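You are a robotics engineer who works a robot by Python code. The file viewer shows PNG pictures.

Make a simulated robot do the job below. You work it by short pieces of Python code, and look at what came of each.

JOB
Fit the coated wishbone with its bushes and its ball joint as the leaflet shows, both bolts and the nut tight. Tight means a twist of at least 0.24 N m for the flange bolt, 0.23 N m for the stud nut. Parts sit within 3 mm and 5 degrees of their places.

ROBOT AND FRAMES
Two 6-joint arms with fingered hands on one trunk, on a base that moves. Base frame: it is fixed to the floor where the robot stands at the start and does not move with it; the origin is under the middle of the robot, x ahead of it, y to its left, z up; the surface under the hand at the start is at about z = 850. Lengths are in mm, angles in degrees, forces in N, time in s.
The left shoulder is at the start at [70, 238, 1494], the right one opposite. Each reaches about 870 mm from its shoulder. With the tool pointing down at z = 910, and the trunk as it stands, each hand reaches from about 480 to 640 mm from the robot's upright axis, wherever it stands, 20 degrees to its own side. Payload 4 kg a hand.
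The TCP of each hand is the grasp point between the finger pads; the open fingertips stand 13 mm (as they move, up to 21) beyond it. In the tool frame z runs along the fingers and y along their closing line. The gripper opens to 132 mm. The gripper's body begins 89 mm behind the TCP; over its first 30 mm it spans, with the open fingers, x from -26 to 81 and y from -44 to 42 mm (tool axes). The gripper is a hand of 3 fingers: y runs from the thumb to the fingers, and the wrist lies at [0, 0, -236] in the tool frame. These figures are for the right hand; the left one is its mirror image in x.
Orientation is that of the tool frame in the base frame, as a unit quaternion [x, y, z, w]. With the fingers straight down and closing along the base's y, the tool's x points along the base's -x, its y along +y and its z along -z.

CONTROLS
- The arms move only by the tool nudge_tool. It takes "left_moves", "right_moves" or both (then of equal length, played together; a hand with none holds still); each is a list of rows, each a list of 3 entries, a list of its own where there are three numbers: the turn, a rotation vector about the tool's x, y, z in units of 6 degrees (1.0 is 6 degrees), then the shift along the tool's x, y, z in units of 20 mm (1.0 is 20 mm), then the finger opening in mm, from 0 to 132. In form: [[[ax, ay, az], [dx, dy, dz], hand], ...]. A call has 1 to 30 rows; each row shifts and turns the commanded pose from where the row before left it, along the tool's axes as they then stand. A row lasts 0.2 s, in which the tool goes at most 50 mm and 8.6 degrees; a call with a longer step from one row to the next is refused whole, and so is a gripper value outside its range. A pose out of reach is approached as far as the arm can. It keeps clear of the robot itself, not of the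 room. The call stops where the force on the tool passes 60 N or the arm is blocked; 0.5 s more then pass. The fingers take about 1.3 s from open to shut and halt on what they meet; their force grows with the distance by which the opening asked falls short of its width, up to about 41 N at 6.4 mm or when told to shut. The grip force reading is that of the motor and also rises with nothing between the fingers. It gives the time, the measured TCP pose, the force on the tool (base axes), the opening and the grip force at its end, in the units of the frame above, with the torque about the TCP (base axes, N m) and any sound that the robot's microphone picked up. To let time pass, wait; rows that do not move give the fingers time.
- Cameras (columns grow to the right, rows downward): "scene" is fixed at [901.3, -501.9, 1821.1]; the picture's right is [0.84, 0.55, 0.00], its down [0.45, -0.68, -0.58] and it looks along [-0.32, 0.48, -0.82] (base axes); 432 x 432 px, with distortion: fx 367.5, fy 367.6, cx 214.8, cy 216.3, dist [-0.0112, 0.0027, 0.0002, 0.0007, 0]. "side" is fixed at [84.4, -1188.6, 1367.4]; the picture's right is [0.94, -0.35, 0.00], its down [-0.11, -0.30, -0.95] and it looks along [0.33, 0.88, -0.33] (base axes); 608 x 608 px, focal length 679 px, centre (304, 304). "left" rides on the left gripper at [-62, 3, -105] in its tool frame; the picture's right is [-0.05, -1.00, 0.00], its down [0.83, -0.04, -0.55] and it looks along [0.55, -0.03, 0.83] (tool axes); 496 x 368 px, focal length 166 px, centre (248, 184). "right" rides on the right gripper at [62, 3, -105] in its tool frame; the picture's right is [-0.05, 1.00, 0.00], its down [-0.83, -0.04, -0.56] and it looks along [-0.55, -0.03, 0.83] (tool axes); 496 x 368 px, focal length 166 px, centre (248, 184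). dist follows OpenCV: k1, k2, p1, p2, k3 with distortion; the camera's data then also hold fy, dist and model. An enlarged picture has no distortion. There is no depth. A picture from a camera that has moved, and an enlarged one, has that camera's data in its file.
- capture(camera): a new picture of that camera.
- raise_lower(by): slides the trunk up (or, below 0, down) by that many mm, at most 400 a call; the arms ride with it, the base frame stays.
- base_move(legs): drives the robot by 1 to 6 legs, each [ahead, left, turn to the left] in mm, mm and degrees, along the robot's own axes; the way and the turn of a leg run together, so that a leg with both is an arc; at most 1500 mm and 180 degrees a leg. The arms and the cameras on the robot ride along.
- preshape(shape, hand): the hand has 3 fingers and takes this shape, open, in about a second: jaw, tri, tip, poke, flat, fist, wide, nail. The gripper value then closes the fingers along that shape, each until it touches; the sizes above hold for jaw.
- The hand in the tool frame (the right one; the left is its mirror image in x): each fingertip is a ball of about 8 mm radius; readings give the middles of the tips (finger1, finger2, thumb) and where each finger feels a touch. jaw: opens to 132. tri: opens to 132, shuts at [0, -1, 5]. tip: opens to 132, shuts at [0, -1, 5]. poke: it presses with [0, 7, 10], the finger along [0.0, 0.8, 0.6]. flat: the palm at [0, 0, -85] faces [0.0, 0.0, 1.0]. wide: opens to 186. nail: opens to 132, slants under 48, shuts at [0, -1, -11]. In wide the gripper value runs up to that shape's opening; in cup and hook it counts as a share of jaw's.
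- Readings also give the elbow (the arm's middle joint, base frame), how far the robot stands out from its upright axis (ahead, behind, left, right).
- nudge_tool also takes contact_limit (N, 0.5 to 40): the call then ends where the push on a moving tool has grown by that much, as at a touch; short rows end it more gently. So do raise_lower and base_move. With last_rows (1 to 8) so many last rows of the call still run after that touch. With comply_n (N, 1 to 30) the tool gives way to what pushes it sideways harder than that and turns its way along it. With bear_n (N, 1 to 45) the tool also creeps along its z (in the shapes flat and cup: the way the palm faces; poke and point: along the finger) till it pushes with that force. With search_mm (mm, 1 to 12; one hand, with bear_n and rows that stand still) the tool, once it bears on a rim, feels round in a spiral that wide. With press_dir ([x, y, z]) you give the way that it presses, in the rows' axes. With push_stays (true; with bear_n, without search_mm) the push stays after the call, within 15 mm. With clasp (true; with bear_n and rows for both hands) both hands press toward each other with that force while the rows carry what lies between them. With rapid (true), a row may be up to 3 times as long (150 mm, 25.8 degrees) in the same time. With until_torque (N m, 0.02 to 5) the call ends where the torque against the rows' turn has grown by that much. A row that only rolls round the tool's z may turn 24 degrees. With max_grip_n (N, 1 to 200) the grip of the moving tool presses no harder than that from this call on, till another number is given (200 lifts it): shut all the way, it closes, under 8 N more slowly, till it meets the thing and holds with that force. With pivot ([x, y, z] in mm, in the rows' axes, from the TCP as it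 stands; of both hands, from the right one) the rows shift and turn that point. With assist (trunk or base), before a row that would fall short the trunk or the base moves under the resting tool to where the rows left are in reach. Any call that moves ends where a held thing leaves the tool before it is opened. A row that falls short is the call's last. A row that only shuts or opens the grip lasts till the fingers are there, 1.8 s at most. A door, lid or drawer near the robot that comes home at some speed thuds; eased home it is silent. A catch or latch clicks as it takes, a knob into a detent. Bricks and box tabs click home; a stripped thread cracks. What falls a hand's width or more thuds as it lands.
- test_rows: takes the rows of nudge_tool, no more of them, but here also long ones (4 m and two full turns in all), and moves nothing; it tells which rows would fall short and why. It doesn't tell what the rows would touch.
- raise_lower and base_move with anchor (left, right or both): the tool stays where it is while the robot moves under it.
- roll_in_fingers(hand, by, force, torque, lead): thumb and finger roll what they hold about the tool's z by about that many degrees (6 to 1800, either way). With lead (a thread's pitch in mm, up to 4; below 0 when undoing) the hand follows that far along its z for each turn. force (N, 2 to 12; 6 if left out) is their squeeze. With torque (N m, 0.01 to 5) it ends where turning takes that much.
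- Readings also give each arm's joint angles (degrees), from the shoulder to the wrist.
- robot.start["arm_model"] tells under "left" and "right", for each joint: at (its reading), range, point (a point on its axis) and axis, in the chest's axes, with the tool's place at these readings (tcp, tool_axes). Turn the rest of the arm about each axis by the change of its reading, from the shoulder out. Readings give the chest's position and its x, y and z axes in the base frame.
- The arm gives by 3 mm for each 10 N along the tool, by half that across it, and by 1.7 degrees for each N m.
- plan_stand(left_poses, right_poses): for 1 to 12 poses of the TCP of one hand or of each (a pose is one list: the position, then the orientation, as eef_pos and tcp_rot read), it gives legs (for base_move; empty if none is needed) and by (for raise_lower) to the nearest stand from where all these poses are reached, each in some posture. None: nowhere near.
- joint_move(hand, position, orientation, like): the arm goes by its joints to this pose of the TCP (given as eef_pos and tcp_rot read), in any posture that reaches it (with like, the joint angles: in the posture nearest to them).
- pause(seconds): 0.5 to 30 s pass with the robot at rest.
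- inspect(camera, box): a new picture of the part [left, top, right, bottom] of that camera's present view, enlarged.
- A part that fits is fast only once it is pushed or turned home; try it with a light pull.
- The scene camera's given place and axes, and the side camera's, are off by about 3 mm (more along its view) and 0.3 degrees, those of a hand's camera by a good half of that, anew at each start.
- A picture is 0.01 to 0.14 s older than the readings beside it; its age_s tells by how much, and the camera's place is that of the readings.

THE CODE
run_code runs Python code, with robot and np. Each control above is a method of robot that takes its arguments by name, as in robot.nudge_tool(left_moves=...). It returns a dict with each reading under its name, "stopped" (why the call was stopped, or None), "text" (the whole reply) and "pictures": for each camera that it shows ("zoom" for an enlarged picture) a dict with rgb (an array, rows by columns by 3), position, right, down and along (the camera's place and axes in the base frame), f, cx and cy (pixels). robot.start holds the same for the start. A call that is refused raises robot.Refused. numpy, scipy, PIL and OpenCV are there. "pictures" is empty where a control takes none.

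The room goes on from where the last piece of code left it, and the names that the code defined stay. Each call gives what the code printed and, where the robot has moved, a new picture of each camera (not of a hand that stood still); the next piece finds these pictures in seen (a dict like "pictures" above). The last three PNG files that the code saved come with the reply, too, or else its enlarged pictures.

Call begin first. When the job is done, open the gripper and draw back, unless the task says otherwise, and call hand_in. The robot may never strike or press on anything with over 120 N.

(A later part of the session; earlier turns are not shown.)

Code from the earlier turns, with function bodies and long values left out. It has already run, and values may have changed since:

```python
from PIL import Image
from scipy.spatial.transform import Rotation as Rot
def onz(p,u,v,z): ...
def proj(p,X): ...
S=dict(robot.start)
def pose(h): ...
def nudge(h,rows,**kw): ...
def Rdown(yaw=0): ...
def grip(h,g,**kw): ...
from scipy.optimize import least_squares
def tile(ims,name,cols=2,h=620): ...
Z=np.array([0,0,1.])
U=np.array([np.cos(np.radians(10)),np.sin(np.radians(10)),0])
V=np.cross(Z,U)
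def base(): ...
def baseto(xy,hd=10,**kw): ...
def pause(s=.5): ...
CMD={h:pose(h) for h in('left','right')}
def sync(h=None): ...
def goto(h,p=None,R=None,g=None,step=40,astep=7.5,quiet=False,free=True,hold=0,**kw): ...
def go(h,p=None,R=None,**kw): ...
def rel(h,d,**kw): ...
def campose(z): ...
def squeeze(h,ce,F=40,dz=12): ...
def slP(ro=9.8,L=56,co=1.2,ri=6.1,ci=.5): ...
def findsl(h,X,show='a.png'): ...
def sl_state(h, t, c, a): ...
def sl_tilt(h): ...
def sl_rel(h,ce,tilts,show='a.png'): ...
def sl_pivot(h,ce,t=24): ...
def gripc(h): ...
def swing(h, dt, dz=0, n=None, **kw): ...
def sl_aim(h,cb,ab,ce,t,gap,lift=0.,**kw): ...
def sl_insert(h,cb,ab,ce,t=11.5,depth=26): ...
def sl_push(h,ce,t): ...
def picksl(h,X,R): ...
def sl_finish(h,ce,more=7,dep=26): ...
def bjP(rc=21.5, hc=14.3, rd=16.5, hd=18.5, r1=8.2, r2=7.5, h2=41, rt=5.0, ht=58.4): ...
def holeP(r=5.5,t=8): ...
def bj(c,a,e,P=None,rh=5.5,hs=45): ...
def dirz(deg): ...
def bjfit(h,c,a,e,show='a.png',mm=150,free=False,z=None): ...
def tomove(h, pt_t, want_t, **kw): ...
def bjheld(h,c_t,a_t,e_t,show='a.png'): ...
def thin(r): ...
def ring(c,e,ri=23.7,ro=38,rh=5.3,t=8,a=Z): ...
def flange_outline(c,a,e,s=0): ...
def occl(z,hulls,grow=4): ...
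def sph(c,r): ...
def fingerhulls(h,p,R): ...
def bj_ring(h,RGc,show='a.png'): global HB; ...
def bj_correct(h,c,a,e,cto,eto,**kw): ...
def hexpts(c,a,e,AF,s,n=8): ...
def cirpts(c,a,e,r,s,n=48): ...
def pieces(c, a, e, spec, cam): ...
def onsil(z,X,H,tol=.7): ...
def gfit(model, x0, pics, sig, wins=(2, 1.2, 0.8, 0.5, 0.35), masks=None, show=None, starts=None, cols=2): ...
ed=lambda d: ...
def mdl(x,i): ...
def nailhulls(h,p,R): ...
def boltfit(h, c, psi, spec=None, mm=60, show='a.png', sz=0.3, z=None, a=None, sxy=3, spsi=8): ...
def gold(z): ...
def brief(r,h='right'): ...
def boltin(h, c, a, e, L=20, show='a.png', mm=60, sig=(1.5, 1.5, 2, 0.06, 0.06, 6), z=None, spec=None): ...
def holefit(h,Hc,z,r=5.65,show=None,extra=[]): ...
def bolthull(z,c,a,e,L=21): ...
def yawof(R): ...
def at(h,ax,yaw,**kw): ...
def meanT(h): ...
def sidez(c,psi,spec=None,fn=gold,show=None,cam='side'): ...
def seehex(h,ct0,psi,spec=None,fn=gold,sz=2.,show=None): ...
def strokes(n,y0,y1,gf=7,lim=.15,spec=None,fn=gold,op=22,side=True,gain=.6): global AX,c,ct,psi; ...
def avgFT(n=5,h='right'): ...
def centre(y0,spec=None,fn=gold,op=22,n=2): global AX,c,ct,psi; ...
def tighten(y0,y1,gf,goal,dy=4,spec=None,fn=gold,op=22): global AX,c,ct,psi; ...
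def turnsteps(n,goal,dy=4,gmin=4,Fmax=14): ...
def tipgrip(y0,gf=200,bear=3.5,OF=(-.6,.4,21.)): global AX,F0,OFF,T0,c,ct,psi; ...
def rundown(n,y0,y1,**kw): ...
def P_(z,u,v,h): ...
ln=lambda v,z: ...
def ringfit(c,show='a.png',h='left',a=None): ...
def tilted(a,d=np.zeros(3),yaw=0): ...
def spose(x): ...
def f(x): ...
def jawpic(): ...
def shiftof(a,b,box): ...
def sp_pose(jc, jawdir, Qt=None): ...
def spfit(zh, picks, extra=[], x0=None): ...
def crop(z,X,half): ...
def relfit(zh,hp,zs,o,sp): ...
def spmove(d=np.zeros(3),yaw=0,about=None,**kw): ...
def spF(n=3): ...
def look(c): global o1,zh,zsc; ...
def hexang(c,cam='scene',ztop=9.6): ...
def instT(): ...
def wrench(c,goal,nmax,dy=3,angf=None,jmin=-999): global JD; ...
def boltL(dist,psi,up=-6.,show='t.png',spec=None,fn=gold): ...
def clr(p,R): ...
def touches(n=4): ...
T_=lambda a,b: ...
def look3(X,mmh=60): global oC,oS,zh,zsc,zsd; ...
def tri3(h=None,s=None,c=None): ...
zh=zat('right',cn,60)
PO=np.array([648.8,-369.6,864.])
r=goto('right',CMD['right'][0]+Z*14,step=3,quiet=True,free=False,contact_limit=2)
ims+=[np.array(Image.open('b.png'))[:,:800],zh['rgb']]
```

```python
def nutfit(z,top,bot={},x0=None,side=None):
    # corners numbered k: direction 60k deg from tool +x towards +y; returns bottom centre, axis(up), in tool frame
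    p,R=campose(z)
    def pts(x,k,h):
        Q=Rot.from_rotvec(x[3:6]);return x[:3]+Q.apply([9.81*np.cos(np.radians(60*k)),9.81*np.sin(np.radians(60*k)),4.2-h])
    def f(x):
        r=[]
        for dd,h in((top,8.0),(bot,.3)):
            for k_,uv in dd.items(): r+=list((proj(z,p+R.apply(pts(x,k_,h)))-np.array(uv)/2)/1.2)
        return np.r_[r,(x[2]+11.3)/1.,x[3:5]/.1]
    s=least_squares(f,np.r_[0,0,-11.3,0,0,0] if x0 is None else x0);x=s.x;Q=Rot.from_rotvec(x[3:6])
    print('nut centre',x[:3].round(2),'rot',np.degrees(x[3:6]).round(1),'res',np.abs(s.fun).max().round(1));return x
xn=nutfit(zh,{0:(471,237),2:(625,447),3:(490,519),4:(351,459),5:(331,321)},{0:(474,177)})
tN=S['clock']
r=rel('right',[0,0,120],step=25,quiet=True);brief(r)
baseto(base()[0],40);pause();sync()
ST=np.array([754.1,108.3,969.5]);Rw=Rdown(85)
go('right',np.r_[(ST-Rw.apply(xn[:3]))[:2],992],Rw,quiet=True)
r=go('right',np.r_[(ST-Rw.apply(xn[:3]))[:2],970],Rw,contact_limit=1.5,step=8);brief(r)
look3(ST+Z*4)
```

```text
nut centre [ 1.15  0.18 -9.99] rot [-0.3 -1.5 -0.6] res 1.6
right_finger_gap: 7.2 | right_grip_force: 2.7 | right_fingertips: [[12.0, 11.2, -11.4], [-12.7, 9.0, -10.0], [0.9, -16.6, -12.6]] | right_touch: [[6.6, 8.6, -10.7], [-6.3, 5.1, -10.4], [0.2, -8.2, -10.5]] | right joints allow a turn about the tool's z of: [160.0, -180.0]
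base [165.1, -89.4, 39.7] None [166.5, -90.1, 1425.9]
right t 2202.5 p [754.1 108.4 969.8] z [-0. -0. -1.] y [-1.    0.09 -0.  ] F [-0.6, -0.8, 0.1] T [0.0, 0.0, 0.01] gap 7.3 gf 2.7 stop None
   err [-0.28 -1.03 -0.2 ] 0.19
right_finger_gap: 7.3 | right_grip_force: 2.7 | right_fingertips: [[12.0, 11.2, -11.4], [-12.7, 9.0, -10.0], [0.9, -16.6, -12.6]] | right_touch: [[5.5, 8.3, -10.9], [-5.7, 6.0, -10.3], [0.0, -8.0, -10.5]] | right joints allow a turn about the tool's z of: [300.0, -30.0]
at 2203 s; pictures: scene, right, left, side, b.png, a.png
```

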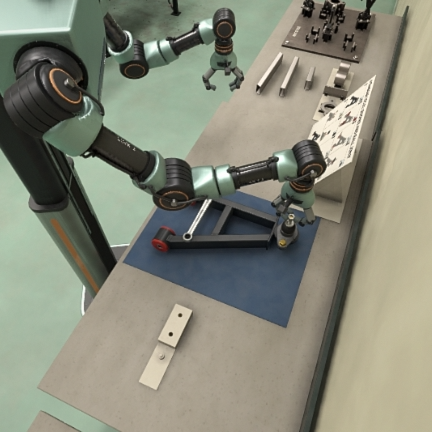

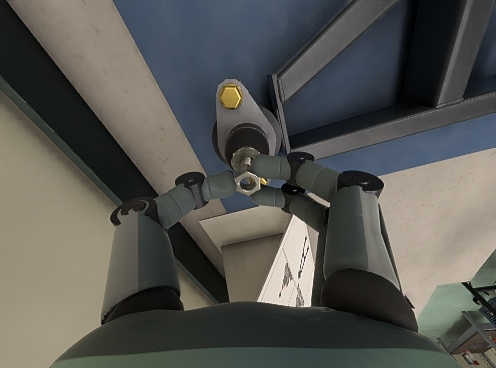

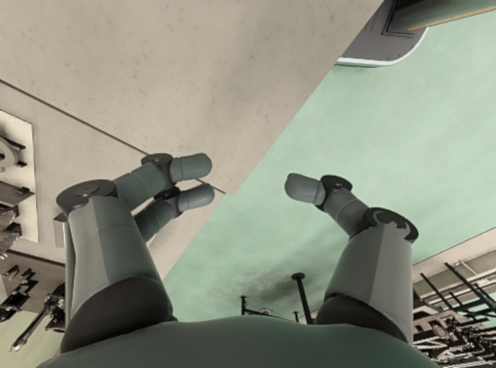

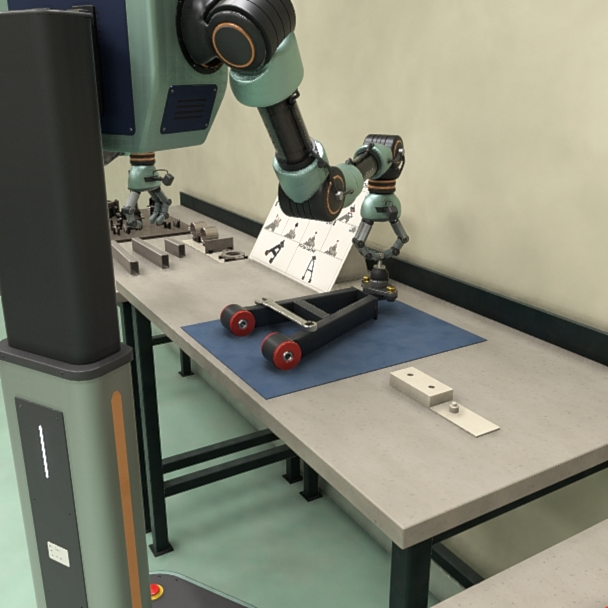

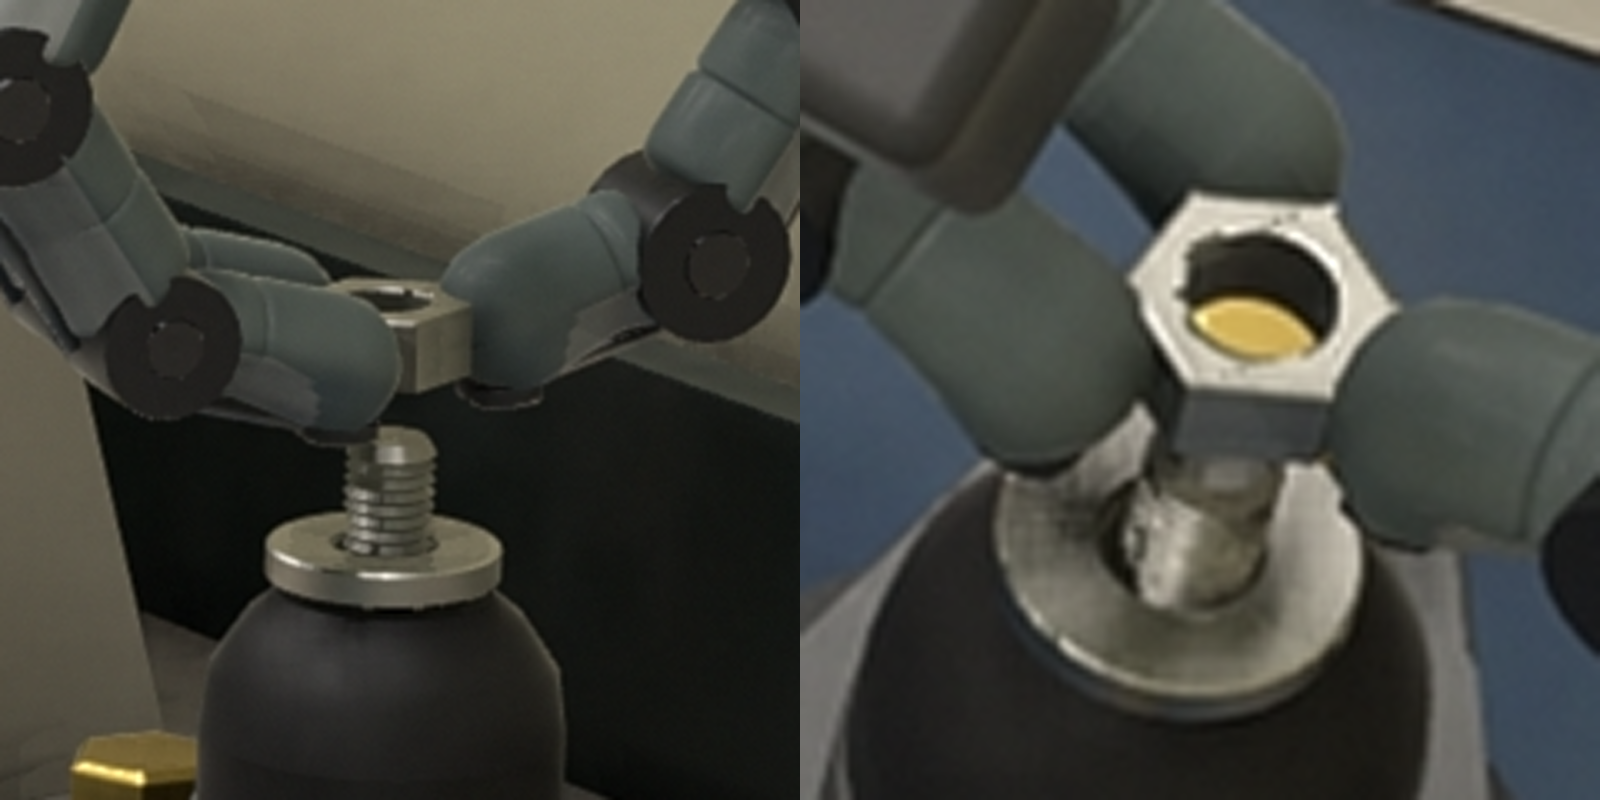

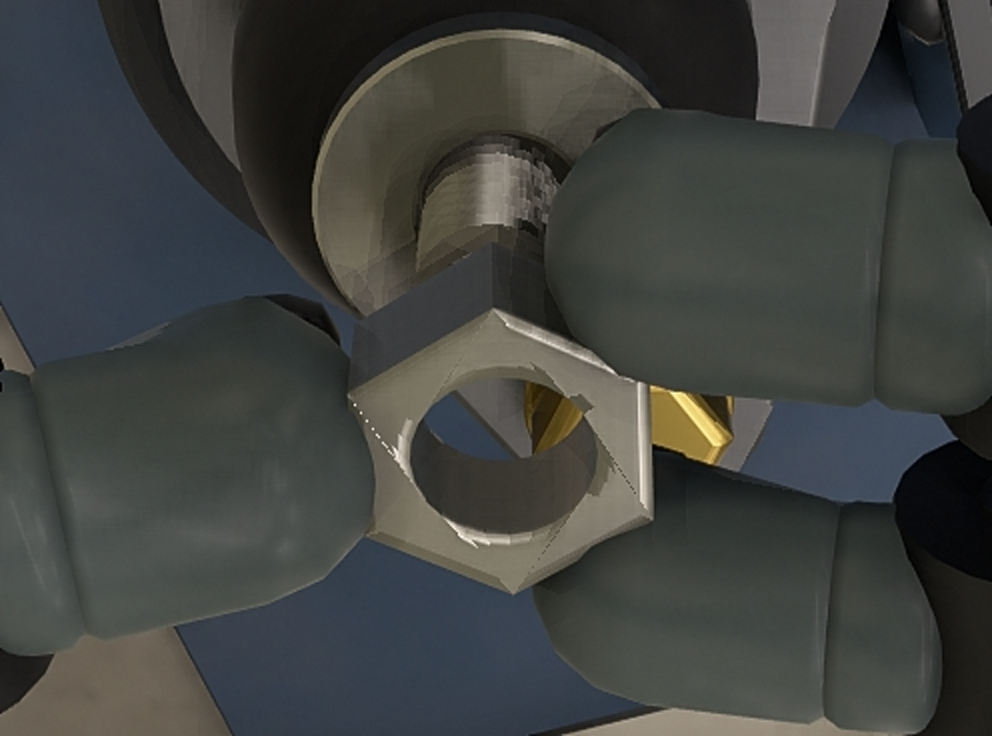

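```python
xn=nutfit(zh,{0:(495,309),1:(648,382),2:(652,520),3:(513,594),4:(367,536),5:(349,397)},{0:(492,242)})
sh=dict(h=(494,206),s=(389,543),c=(1197,545));wa=dict(h=(503,456),s=(387,298),c=(1262,294));ww=dict(h=(503,200),s=(384,541),c=(1180,550))
for ks in ('hs','sc','hc','hsc'):
    A=tri3(**{k_:sh[k_] for k_ in ks});B=tri3(**{k_:wa[k_] for k_ in ks});C=tri3(**{k_:ww[k_] for k_ in ks});print(ks,A,B,A-B,'washer',C-B)
```

```text
nut centre [  1.09   0.37 -10.13] rot [ 1.   0.6 -0.4] res 1.3
hs [752.4  105.68 957.89] [751.97 107.58 985.52] [  0.42  -1.9  -27.63] washer [ -0.35  -2.4  -27.22]
sc [755.39 110.73 955.79] [754.55 112.31 983.83] [  0.84  -1.58 -28.05] washer [ -0.12  -2.74 -27.56]
hc [754.65 109.42 953.37] [753.75 114.94 976.59] [  0.9   -5.52 -23.22] washer [  0.1   -5.85 -23.85]
hsc [754.27 108.06 956.55] [753.66 110.22 984.13] [  0.61  -2.16 -27.58] washer [ -0.22  -2.99 -27.19]
at 2203 s; pictures: none, as the robot has not moved
```

```python
pm_=pose('right')[0]
goto('right',CMD['right'][0]+np.array([.6,-1.8,-5.]),free=False,hold=2,contact_limit=1.2,step=2)
print(pose('right')[0]-pm_);look3(ST+Z*2)
```

```text
right t 2203.7 p [754.6 107.9 963.9] z [ 0. -0. -1.] y [-1.    0.09 -0.  ] F [-0.6, 0.1, 0.3] T [0.0, 0.0, -0.05] gap 7.3 gf 2.6 stop None
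   err [-0.34  0.39 -1.08] 0.14
[ 0.5 -0.5 -5.9]
at 2204 s; pictures: scene, right, side, b.png, a.png
```

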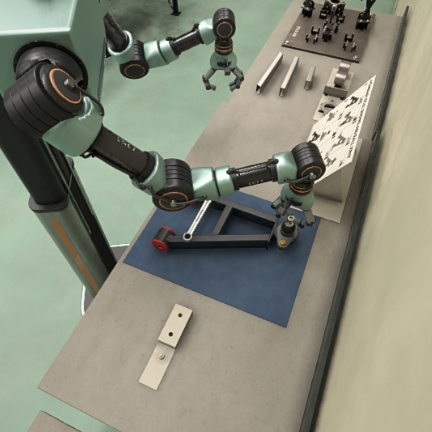

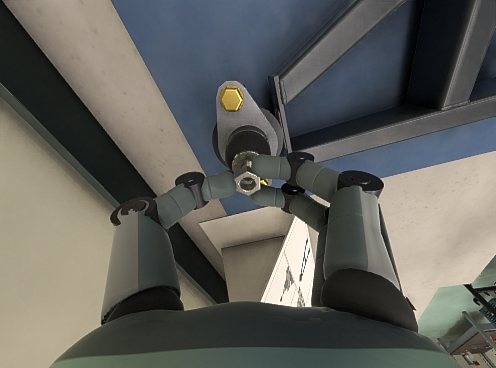

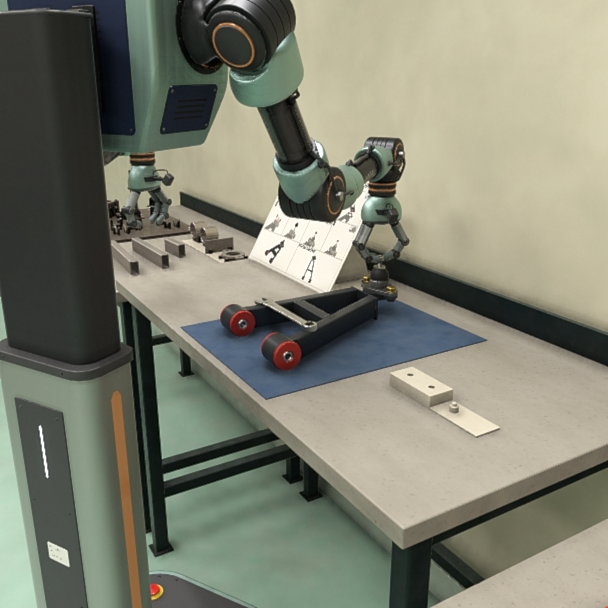

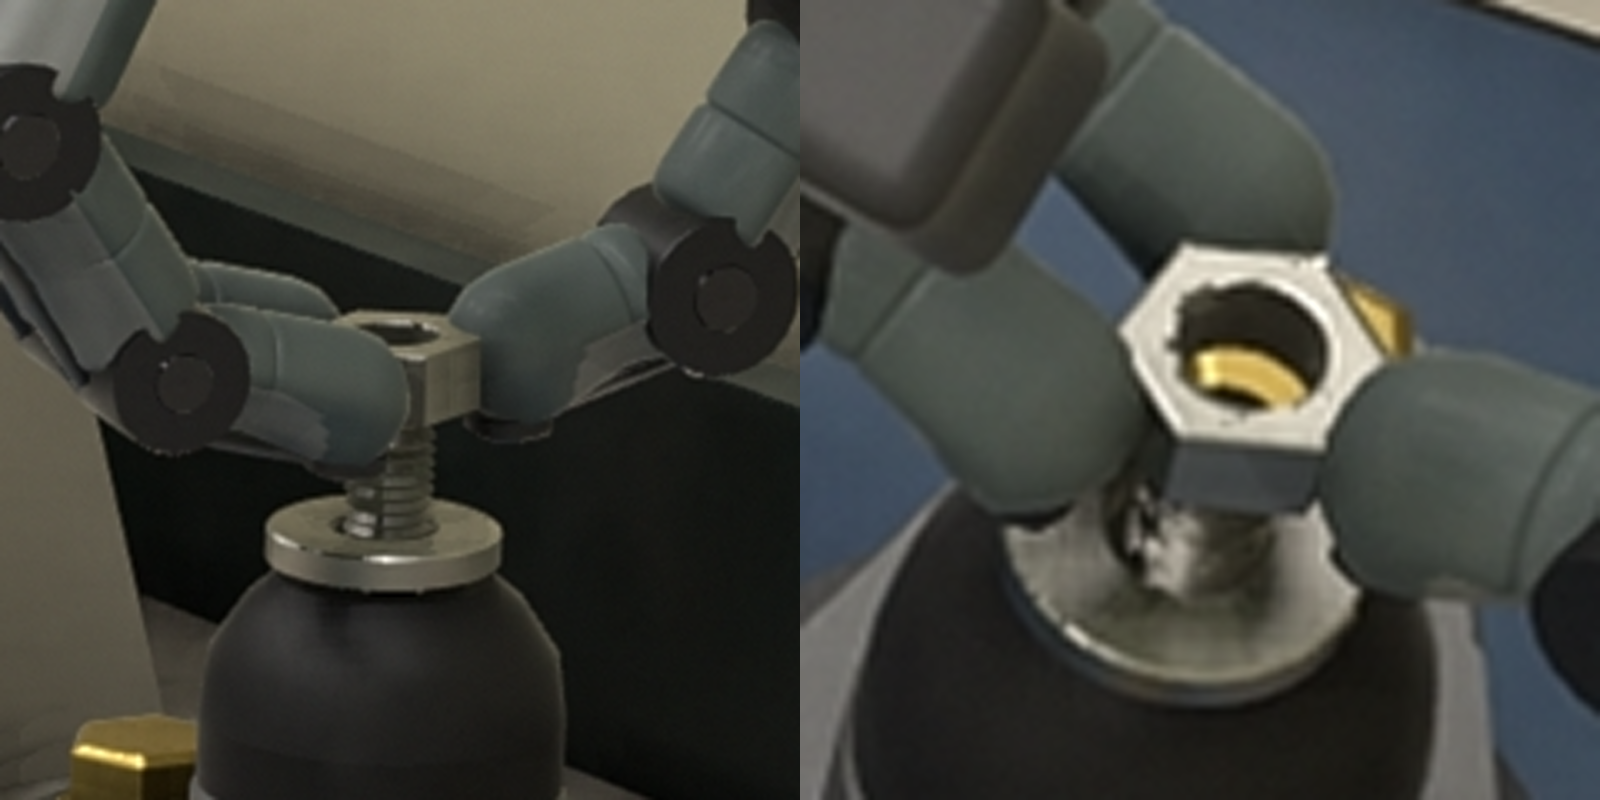

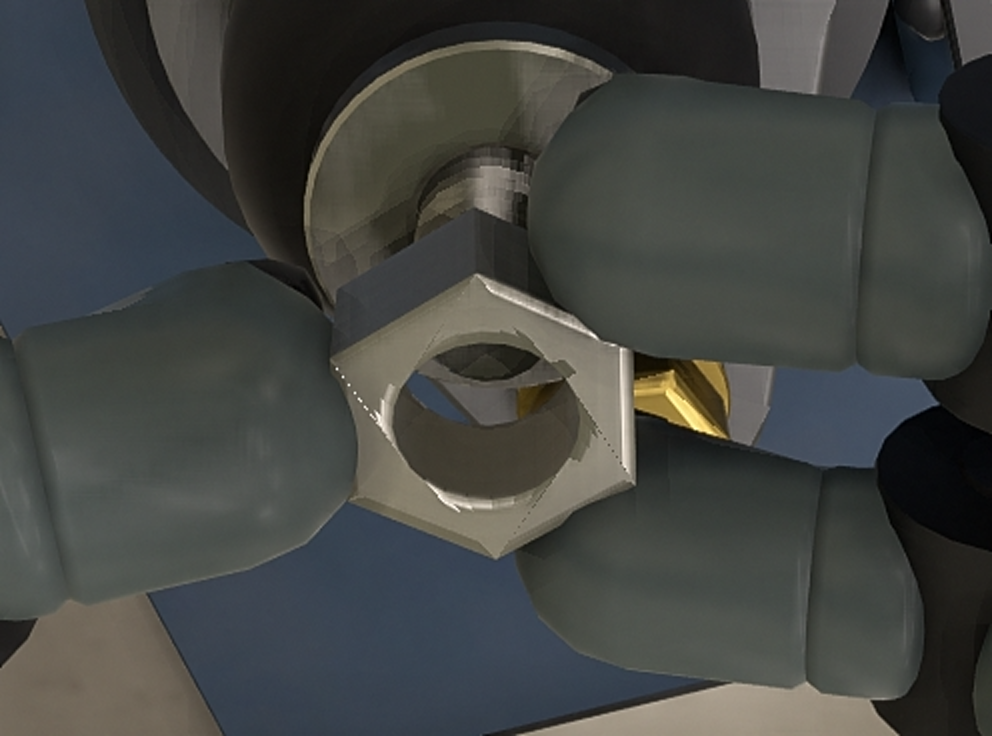

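```python
sh=dict(h=(492,216),s=(389,528),c=(1204,533));wa=dict(h=(487,421),s=(396,331),c=(1254,346))
for ks in ('hs','sc','hsc'):
    A=tri3(**{k_:sh[k_] for k_ in ks});B=tri3(**{k_:wa[k_] for k_ in ks});print(ks,A,B,A-B)
print(tri3(h=(487,325),s=(391,421))-tri3(h=wa['h'],s=wa['s']))
```

```text
hs [752.42 105.75 957.7 ] [752.97 107.13 979.93] [ -0.55  -1.38 -22.23]
sc [755.44 110.71 955.6 ] [755.19 110.65 978.44] [  0.24   0.06 -22.84]
hsc [754.32 108.18 956.28] [754.45 109.15 978.66] [ -0.13  -0.97 -22.38]
[ -0.12  -0.14 -10.3 ]
at 2204 s; pictures: none, as the robot has not moved
```

```python
F0n,T0n=avgFT(2)
goto('right',CMD['right'][0]+np.array([-.15,-.5,-1.]),free=False,quiet=True)
for i in range(7):
    r=goto('right',CMD['right'][0]-Z*.8,quiet=True,free=False)
    F,T=avgFT(1);print(pose('right')[0],CMD['right'][0].round(1),(F-F0n).round(2),S.get('right_touch'),r.get('heard'))
    if F[2]-F0n[2]>1.2: break
look3(ST)
```

```text
[754.1 107.3 962.5] [754.8 107.  963.2] [-0.21 -0.03 -0.22] [[5.4, 8.6, -11.6], [-5.3, 5.7, -10.3], [-0.1, -7.8, -10.5]] None
[754.3 107.5 962.8] [754.8 107.  962.4] [-0.41  0.27  0.04] [[6.5, 8.4, -11.4], [-5.5, 6.1, -10.0], [-0.5, -8.1, -11.0]] None
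[753.4 107.9 959.4] [754.8 107.  961.6] [-0.39  0.41 -0.2 ] [[4.7, 8.1, -11.0], [-6.3, 6.0, -9.9], [-0.6, -7.9, -10.6]] None
[753.7 107.7 959.4] [754.8 107.  960.8] [ 0.17  0.07 -0.04] [[6.3, 7.7, -11.3], [-5.9, 5.7, -10.4], [0.0, -8.2, -11.1]] None
[753.5 107.1 959.9] [754.8 107.  960. ] [-0.73  0.51  0.58] [[6.5, 8.3, -11.3], [-6.0, 6.0, -9.9], [-0.2, -8.3, -11.8]] None
[753.3 107.7 958.9] [754.8 107.  959.2] [-1.54 -0.1   0.12] [[6.1, 8.0, -10.6], [-6.7, 6.0, -10.0], [0.0, -8.5, -12.2]] None
[753.4 107.6 958.4] [754.8 107.  958.4] [-0.87  0.61  1.28] [[5.2, 7.5, -11.6], [-6.6, 6.3, -9.9], [0.6, -8.2, -12.1]] None
at 2212 s; pictures: scene, right, side, b.png, a.png
```

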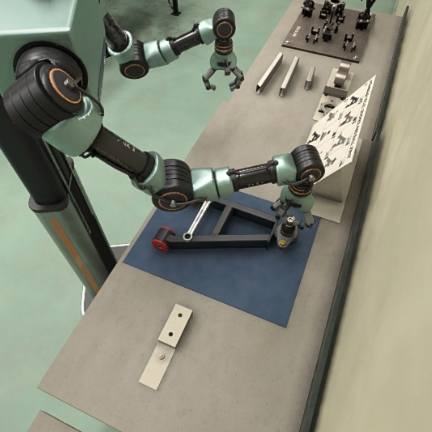

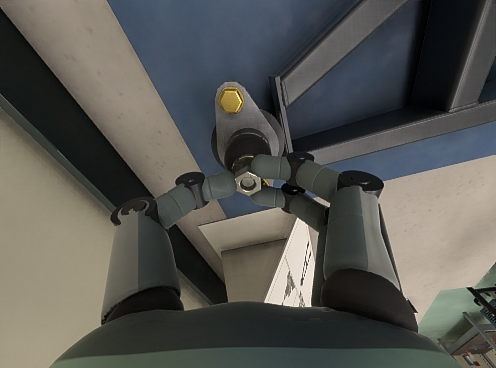

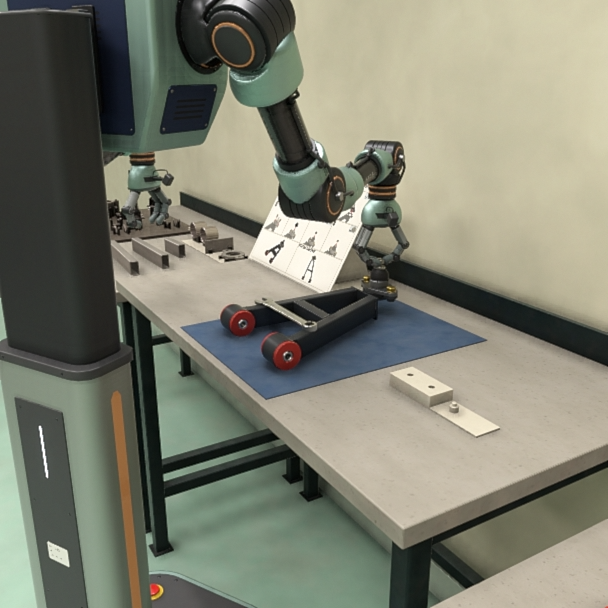

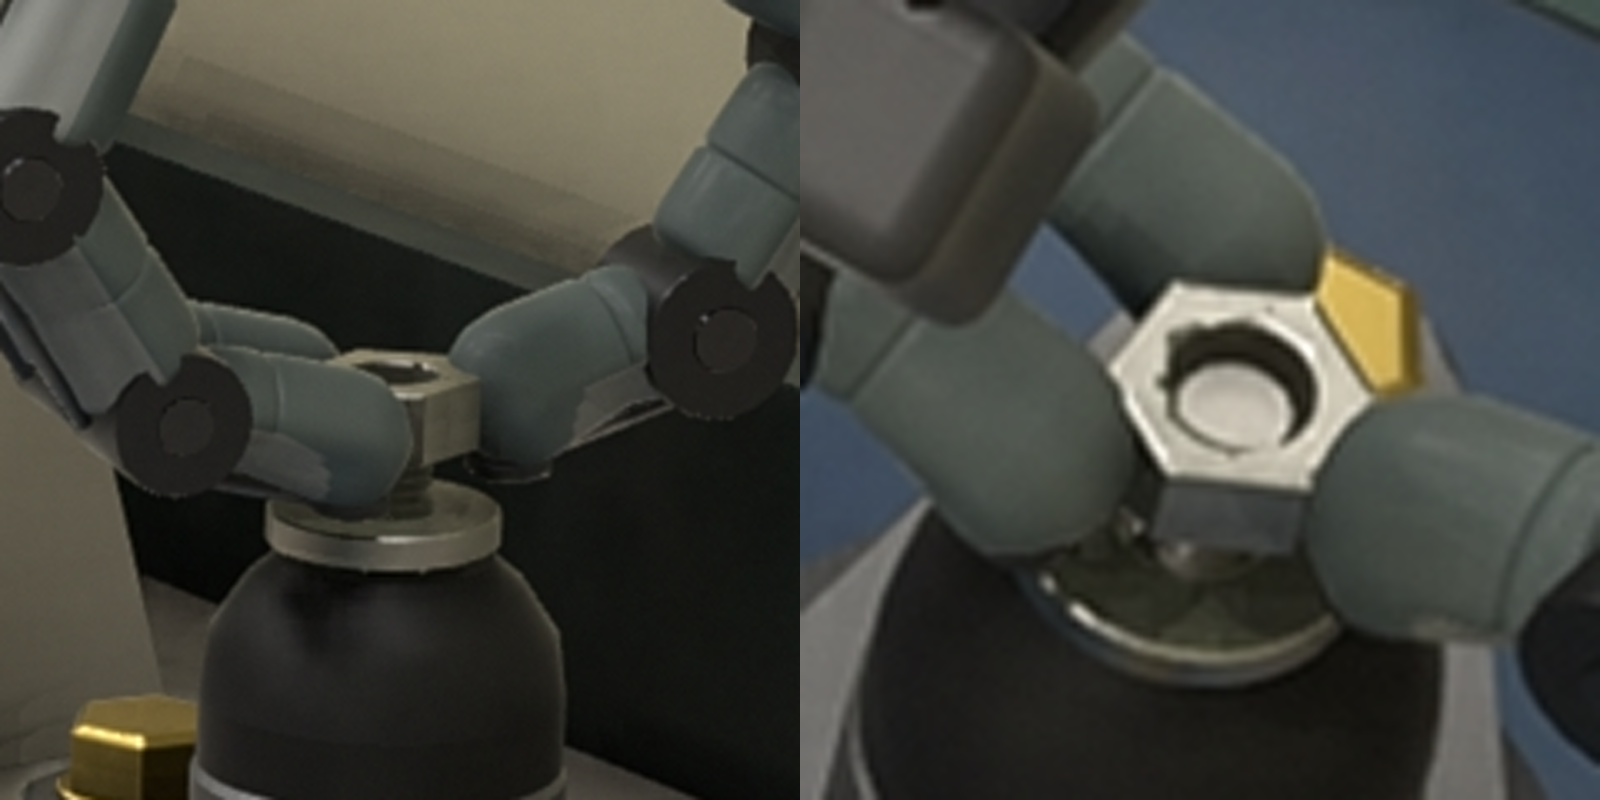

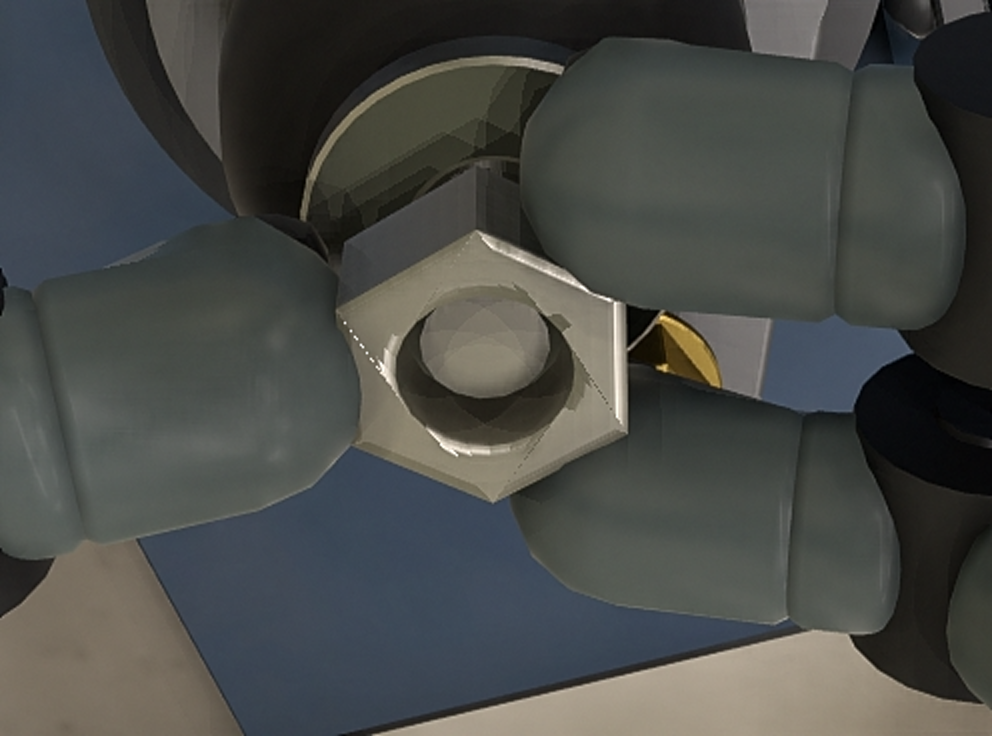

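```python
OFF=np.array([.6,.35,0.]);AX=CMD['right'][0]+CMD['right'][1].apply(OFF)-U*.3+V*.15-Z*.2
def turn(y0,y1,dy=30,lim=.15,zg=0.):
    global AX
    y=y0
    while y>y1+.1:
        y-=dy;AX=AX-Z*1.5*dy/360
        r=at('right',AX,y,astep=6,until_torque=lim);F,T=avgFT(1);F=F-F0n;T=T-T0n
        print(f"{S['clock']:.0f} yaw {y} z {pose('right')[0][2]} F {F.round(1)} T {T.round(2)} gap {S['right_finger_gap']}",S.get('right_touch'),r['stopped'] or '',r.get('heard') or '')
        if r['stopped'] or np.abs(F).max()>5: return y
        AX=AX+zg*Z*(F[2]-1.)
    return y
yN=turn(85,-95,zg=.25);look3(ST)
```

```text
2214 yaw 55 z 958.5 F [-0.6  0.2  0.4] T [-0.05 -0.04 -0.01] gap 7.3 [[5.9, 8.0, -11.0], [-6.1, 6.4, -9.8], [-0.3, -7.4, -11.8]]  
2216 yaw 25 z 956.6 F [ 0.  -0.9  2. ] T [-0.02 -0.02  0.01] gap 7.9 [[6.1, 7.2, -12.6], [-5.9, 5.2, -10.9], [0.0, -8.4, -12.4]]  
2218 yaw -5 z 956.0 F [-0.8  0.9  0.6] T [-0.02 -0.05 -0.01] gap 7.5 [[5.6, 7.8, -11.3], [-6.6, 6.0, -10.8], [0.2, -7.5, -12.3]]  
2220 yaw -35 z 955.9 F [-0.9  1.3 -0.2] T [-0.07 -0.11 -0.03] gap 7.5 [[6.3, 7.7, -11.3], [-7.1, 6.0, -11.3], [0.0, -7.6, -11.9]]  
2222 yaw -65 z 956.6 F [-0.6  0.8  2.1] T [-0.07 -0.02 -0.01] gap 7.5 [[6.0, 8.1, -11.9], [-5.8, 4.5, -11.3], [0.2, -8.7, -11.7]]  
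2224 yaw -95 z 957.2 F [0.8 2.3 0.1] T [-0.05  0.02  0.02] gap 7.4 [[5.7, 8.3, -11.1], [-6.5, 5.9, -9.6], [0.6, -8.3, -12.5]]
at 2224 s; pictures: scene, right, side, b.png, a.png
```

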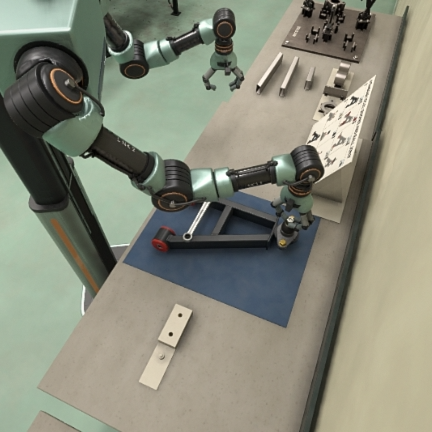

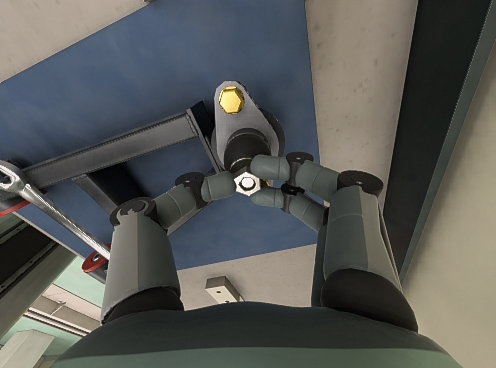

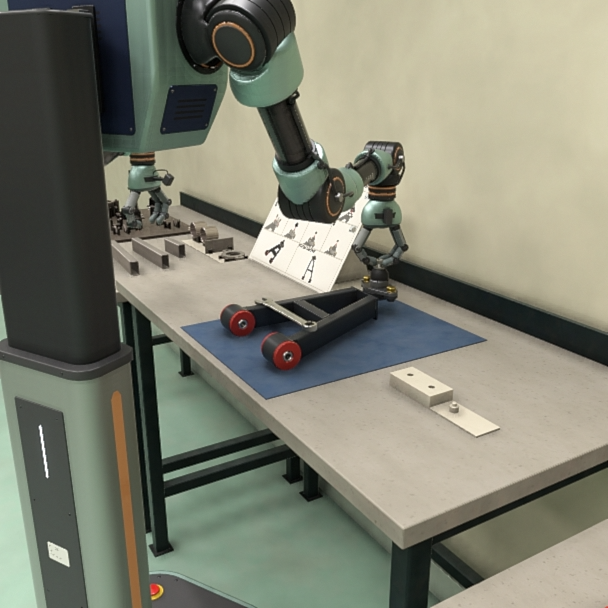

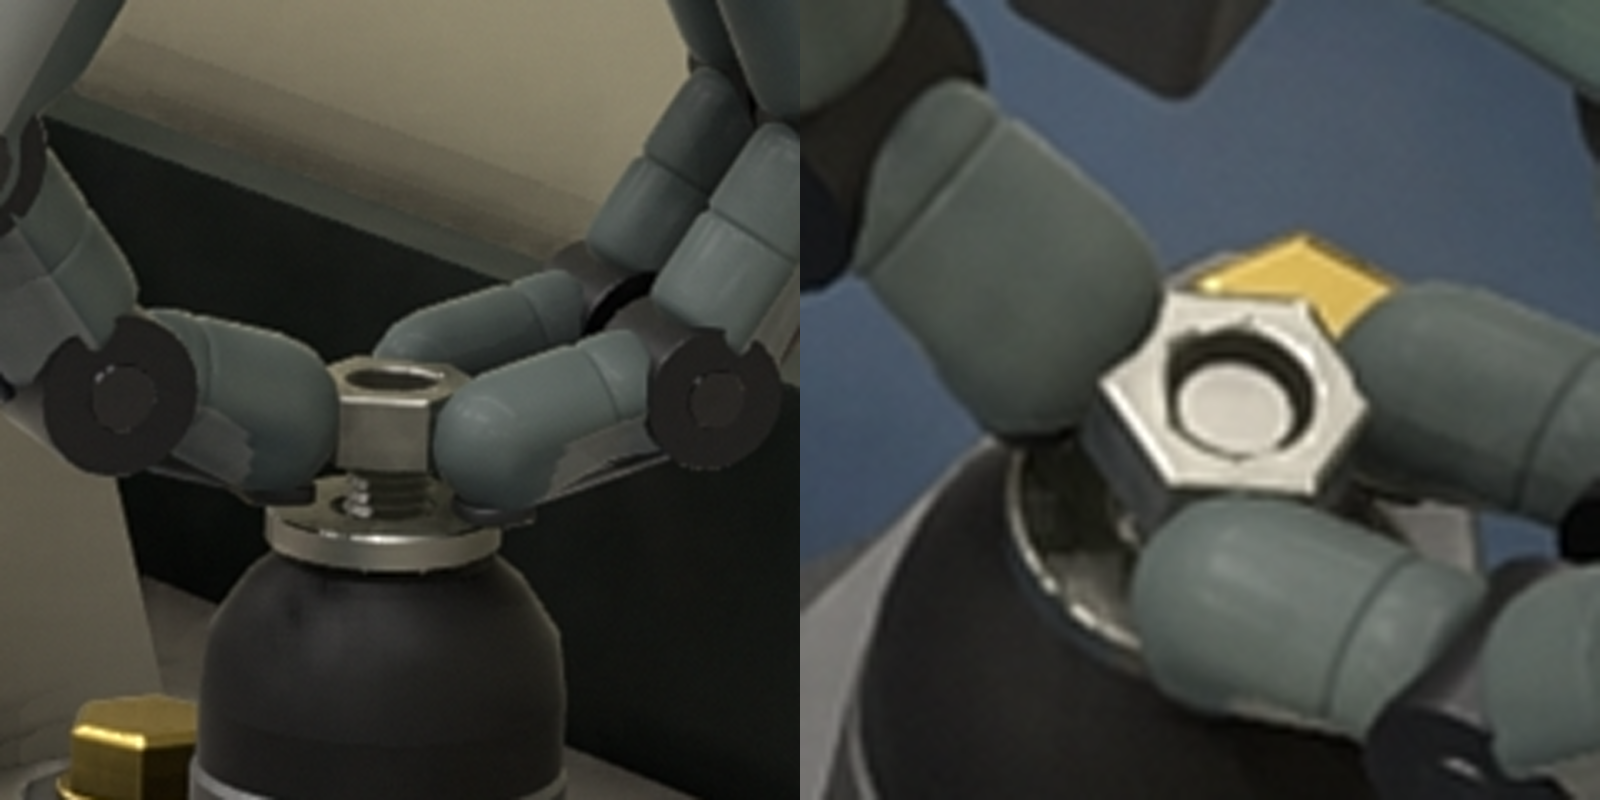

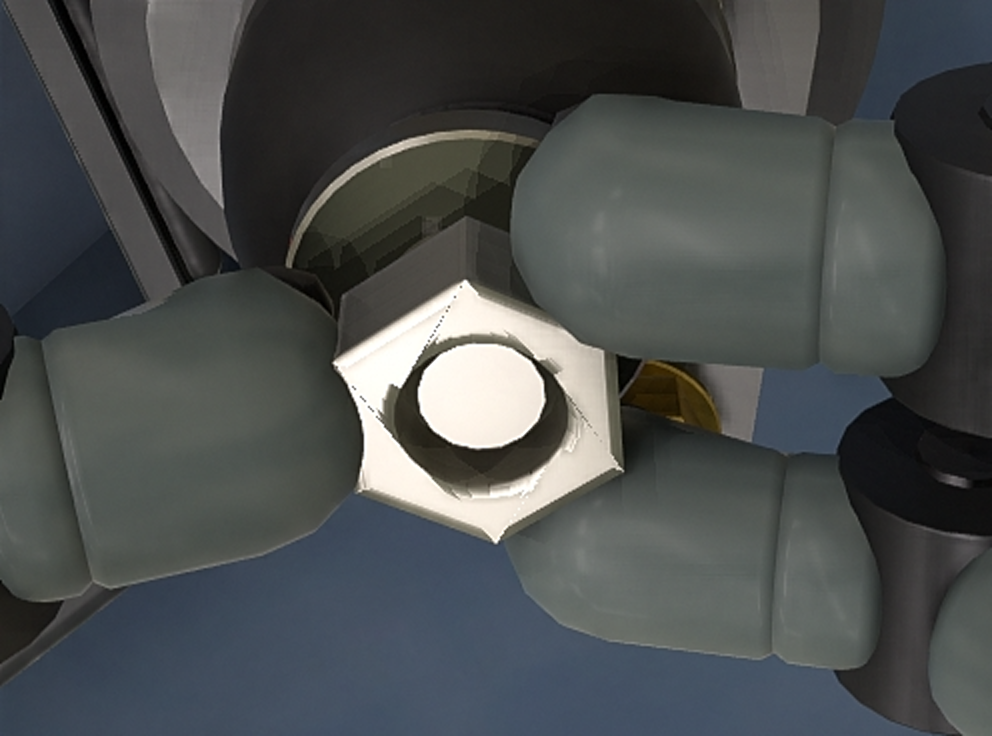

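```python
AX=AX+V*.4;OFF=np.array([.4,.3,0.])
yN=turn(-95,-205,dy=27.5,zg=.25)
grip('right',22.);print(AX,pose('right')[0])
at('right',AX+Z*0,95,g=22.,astep=8.4,hold=1)
look3(ST)
```

```text
2226 yaw -122.5 z 956.5 F [-0.1  1.7  1.4] T [-0.01 -0.05 -0.02] gap 7.0 [[5.9, 7.4, -10.7], [-5.9, 5.9, -9.6], [-0.1, -8.3, -12.2]]  
2228 yaw -150.0 z 956.2 F [1.3 2.2 0.2] T [-0.05 -0.01  0.03] gap 7.0 [[6.5, 7.4, -10.6], [-5.2, 5.0, -10.1], [-0.1, -8.6, -12.1]]  
2230 yaw -177.5 z 956.0 F [ 0.3 -0.   1.4] T [-0.04 -0.05 -0.01] gap 6.8 [[6.2, 7.9, -11.3], [-6.2, 5.2, -10.6], [0.5, -7.6, -11.8]]  
2231 yaw -205.0 z 955.4 F [1.9 2.  2.4] T [-0.05 -0.02  0.02] gap 7.5 [[6.3, 7.0, -12.3], [-5.6, 5.2, -11.1], [0.3, -9.6, -11.8]]  
[754.   106.93 957.07] [753.3 106.8 955.2]
['right hand out of reach, approached as far as the arm can: row 3 (row 3: joint 6 at its end (1 is at the shoulder); short by 2.0 mm and 5.0 degrees)']
at 2234 s; pictures: scene, right, side, b.png, a.png
```

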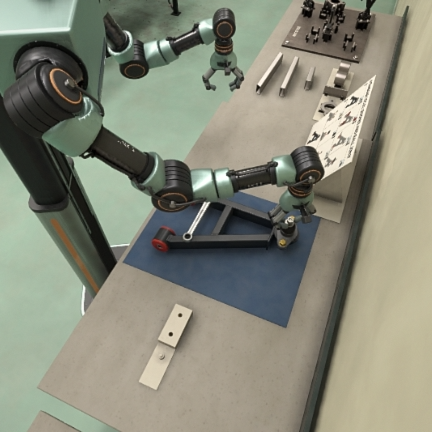

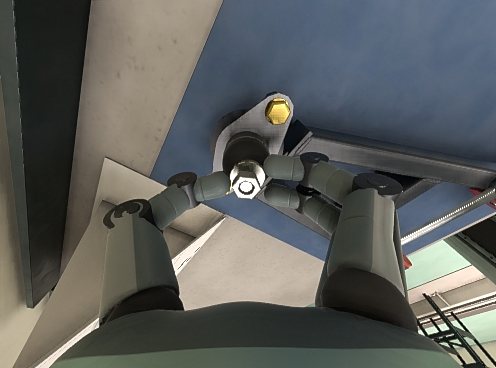

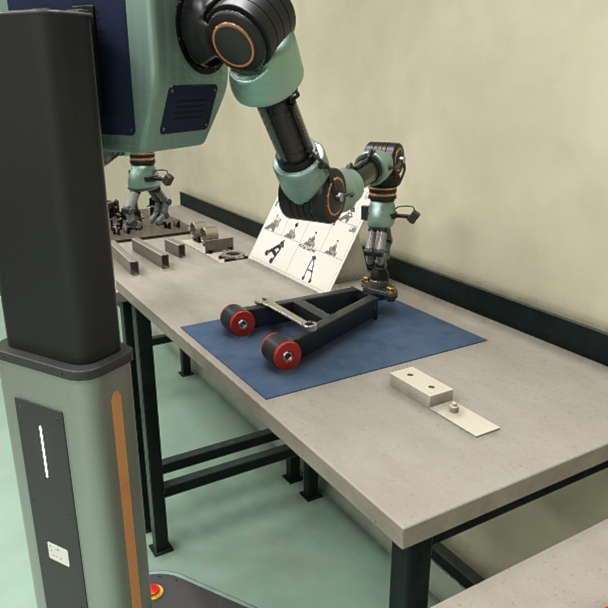

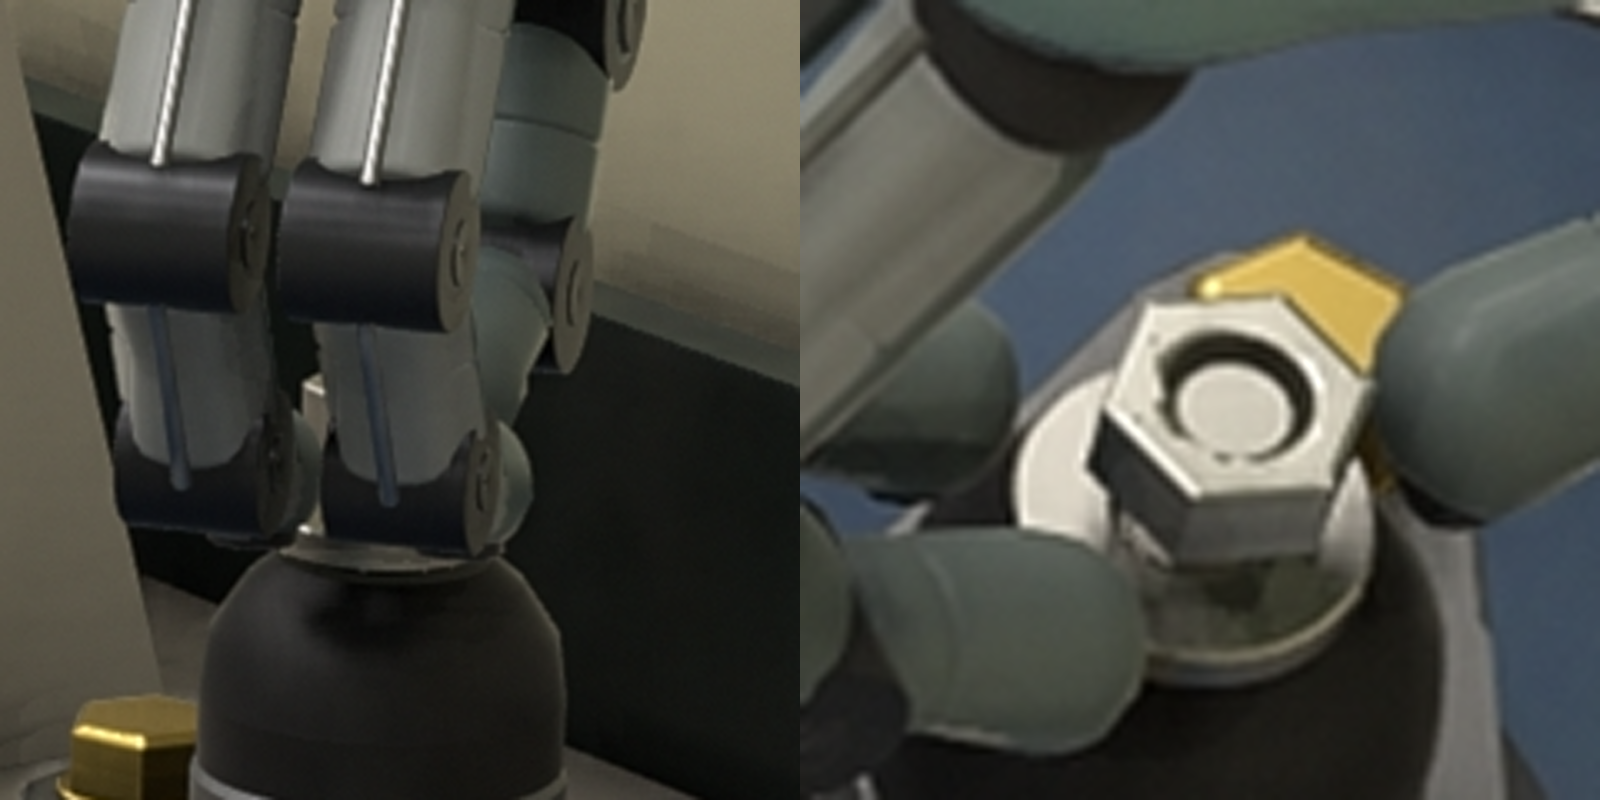

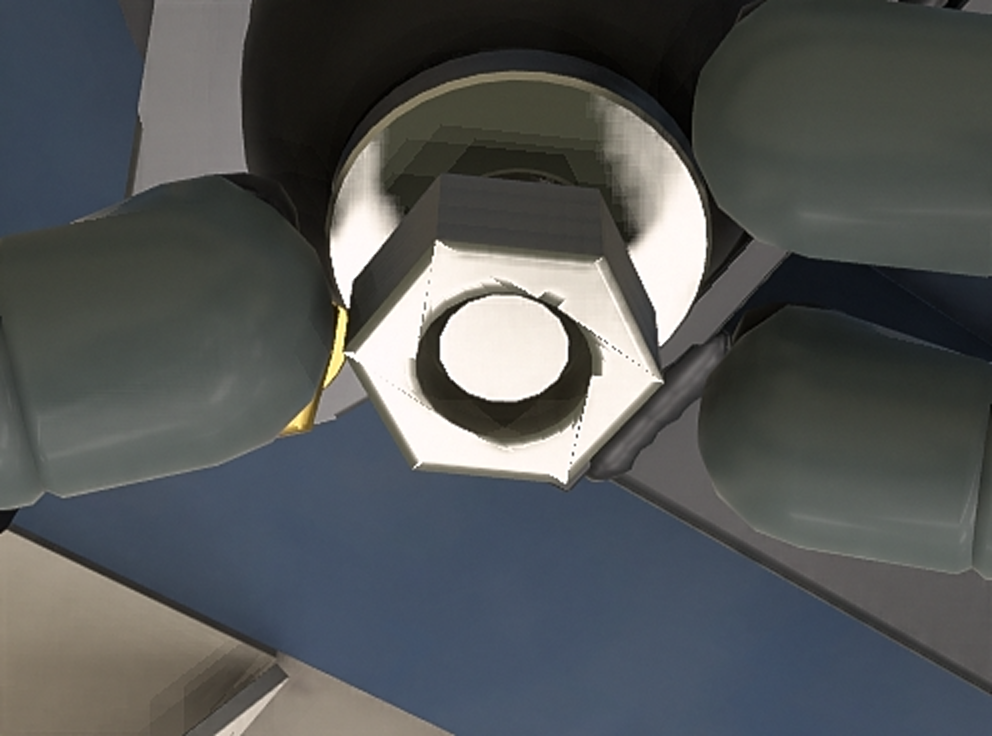

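```python
p,R=campose(zh);print('stud by hand cam',onz(zh,504/2,347/2,969.5),R.inv().apply(onz(zh,504/2,347/2,969.5)-p),yawof(R))
def back(y0,y1,op=24.):
    es=[]
    for y in np.linspace(y0,y1,5)[1:]:
        at('right',AX,y,g=op,astep=8.4,hold=2);es.append(pose('right')[0]-CMD['right'][0])
    e=np.mean(es,0);CMD['right']=(CMD['right'][0]+e,CMD['right'][1]);at('right',AX,y1,g=op,hold=2)
    print('drift',e.round(1),'pose',pose('right')[0],'tilt',pose('right')[1].apply([0,0,1]).round(3),'yaw',round(yawof(pose('right')[1]),1))
AX=np.array([753.9,107.1,956.3]);OFF=np.array([.2,.6,0.])
back(-225,95);look3(ST)
```

```text
stud by hand cam [754.19 106.03 969.5 ] [ -0.7   -0.64 -13.98] 137.44055091317284
drift [-0.5 -1.4  0.8] pose [755.5 107.3 956.7] tilt [ 0.  0. -1.] yaw 95.1
at 2245 s; pictures: scene, right, side, b.png, a.png
```

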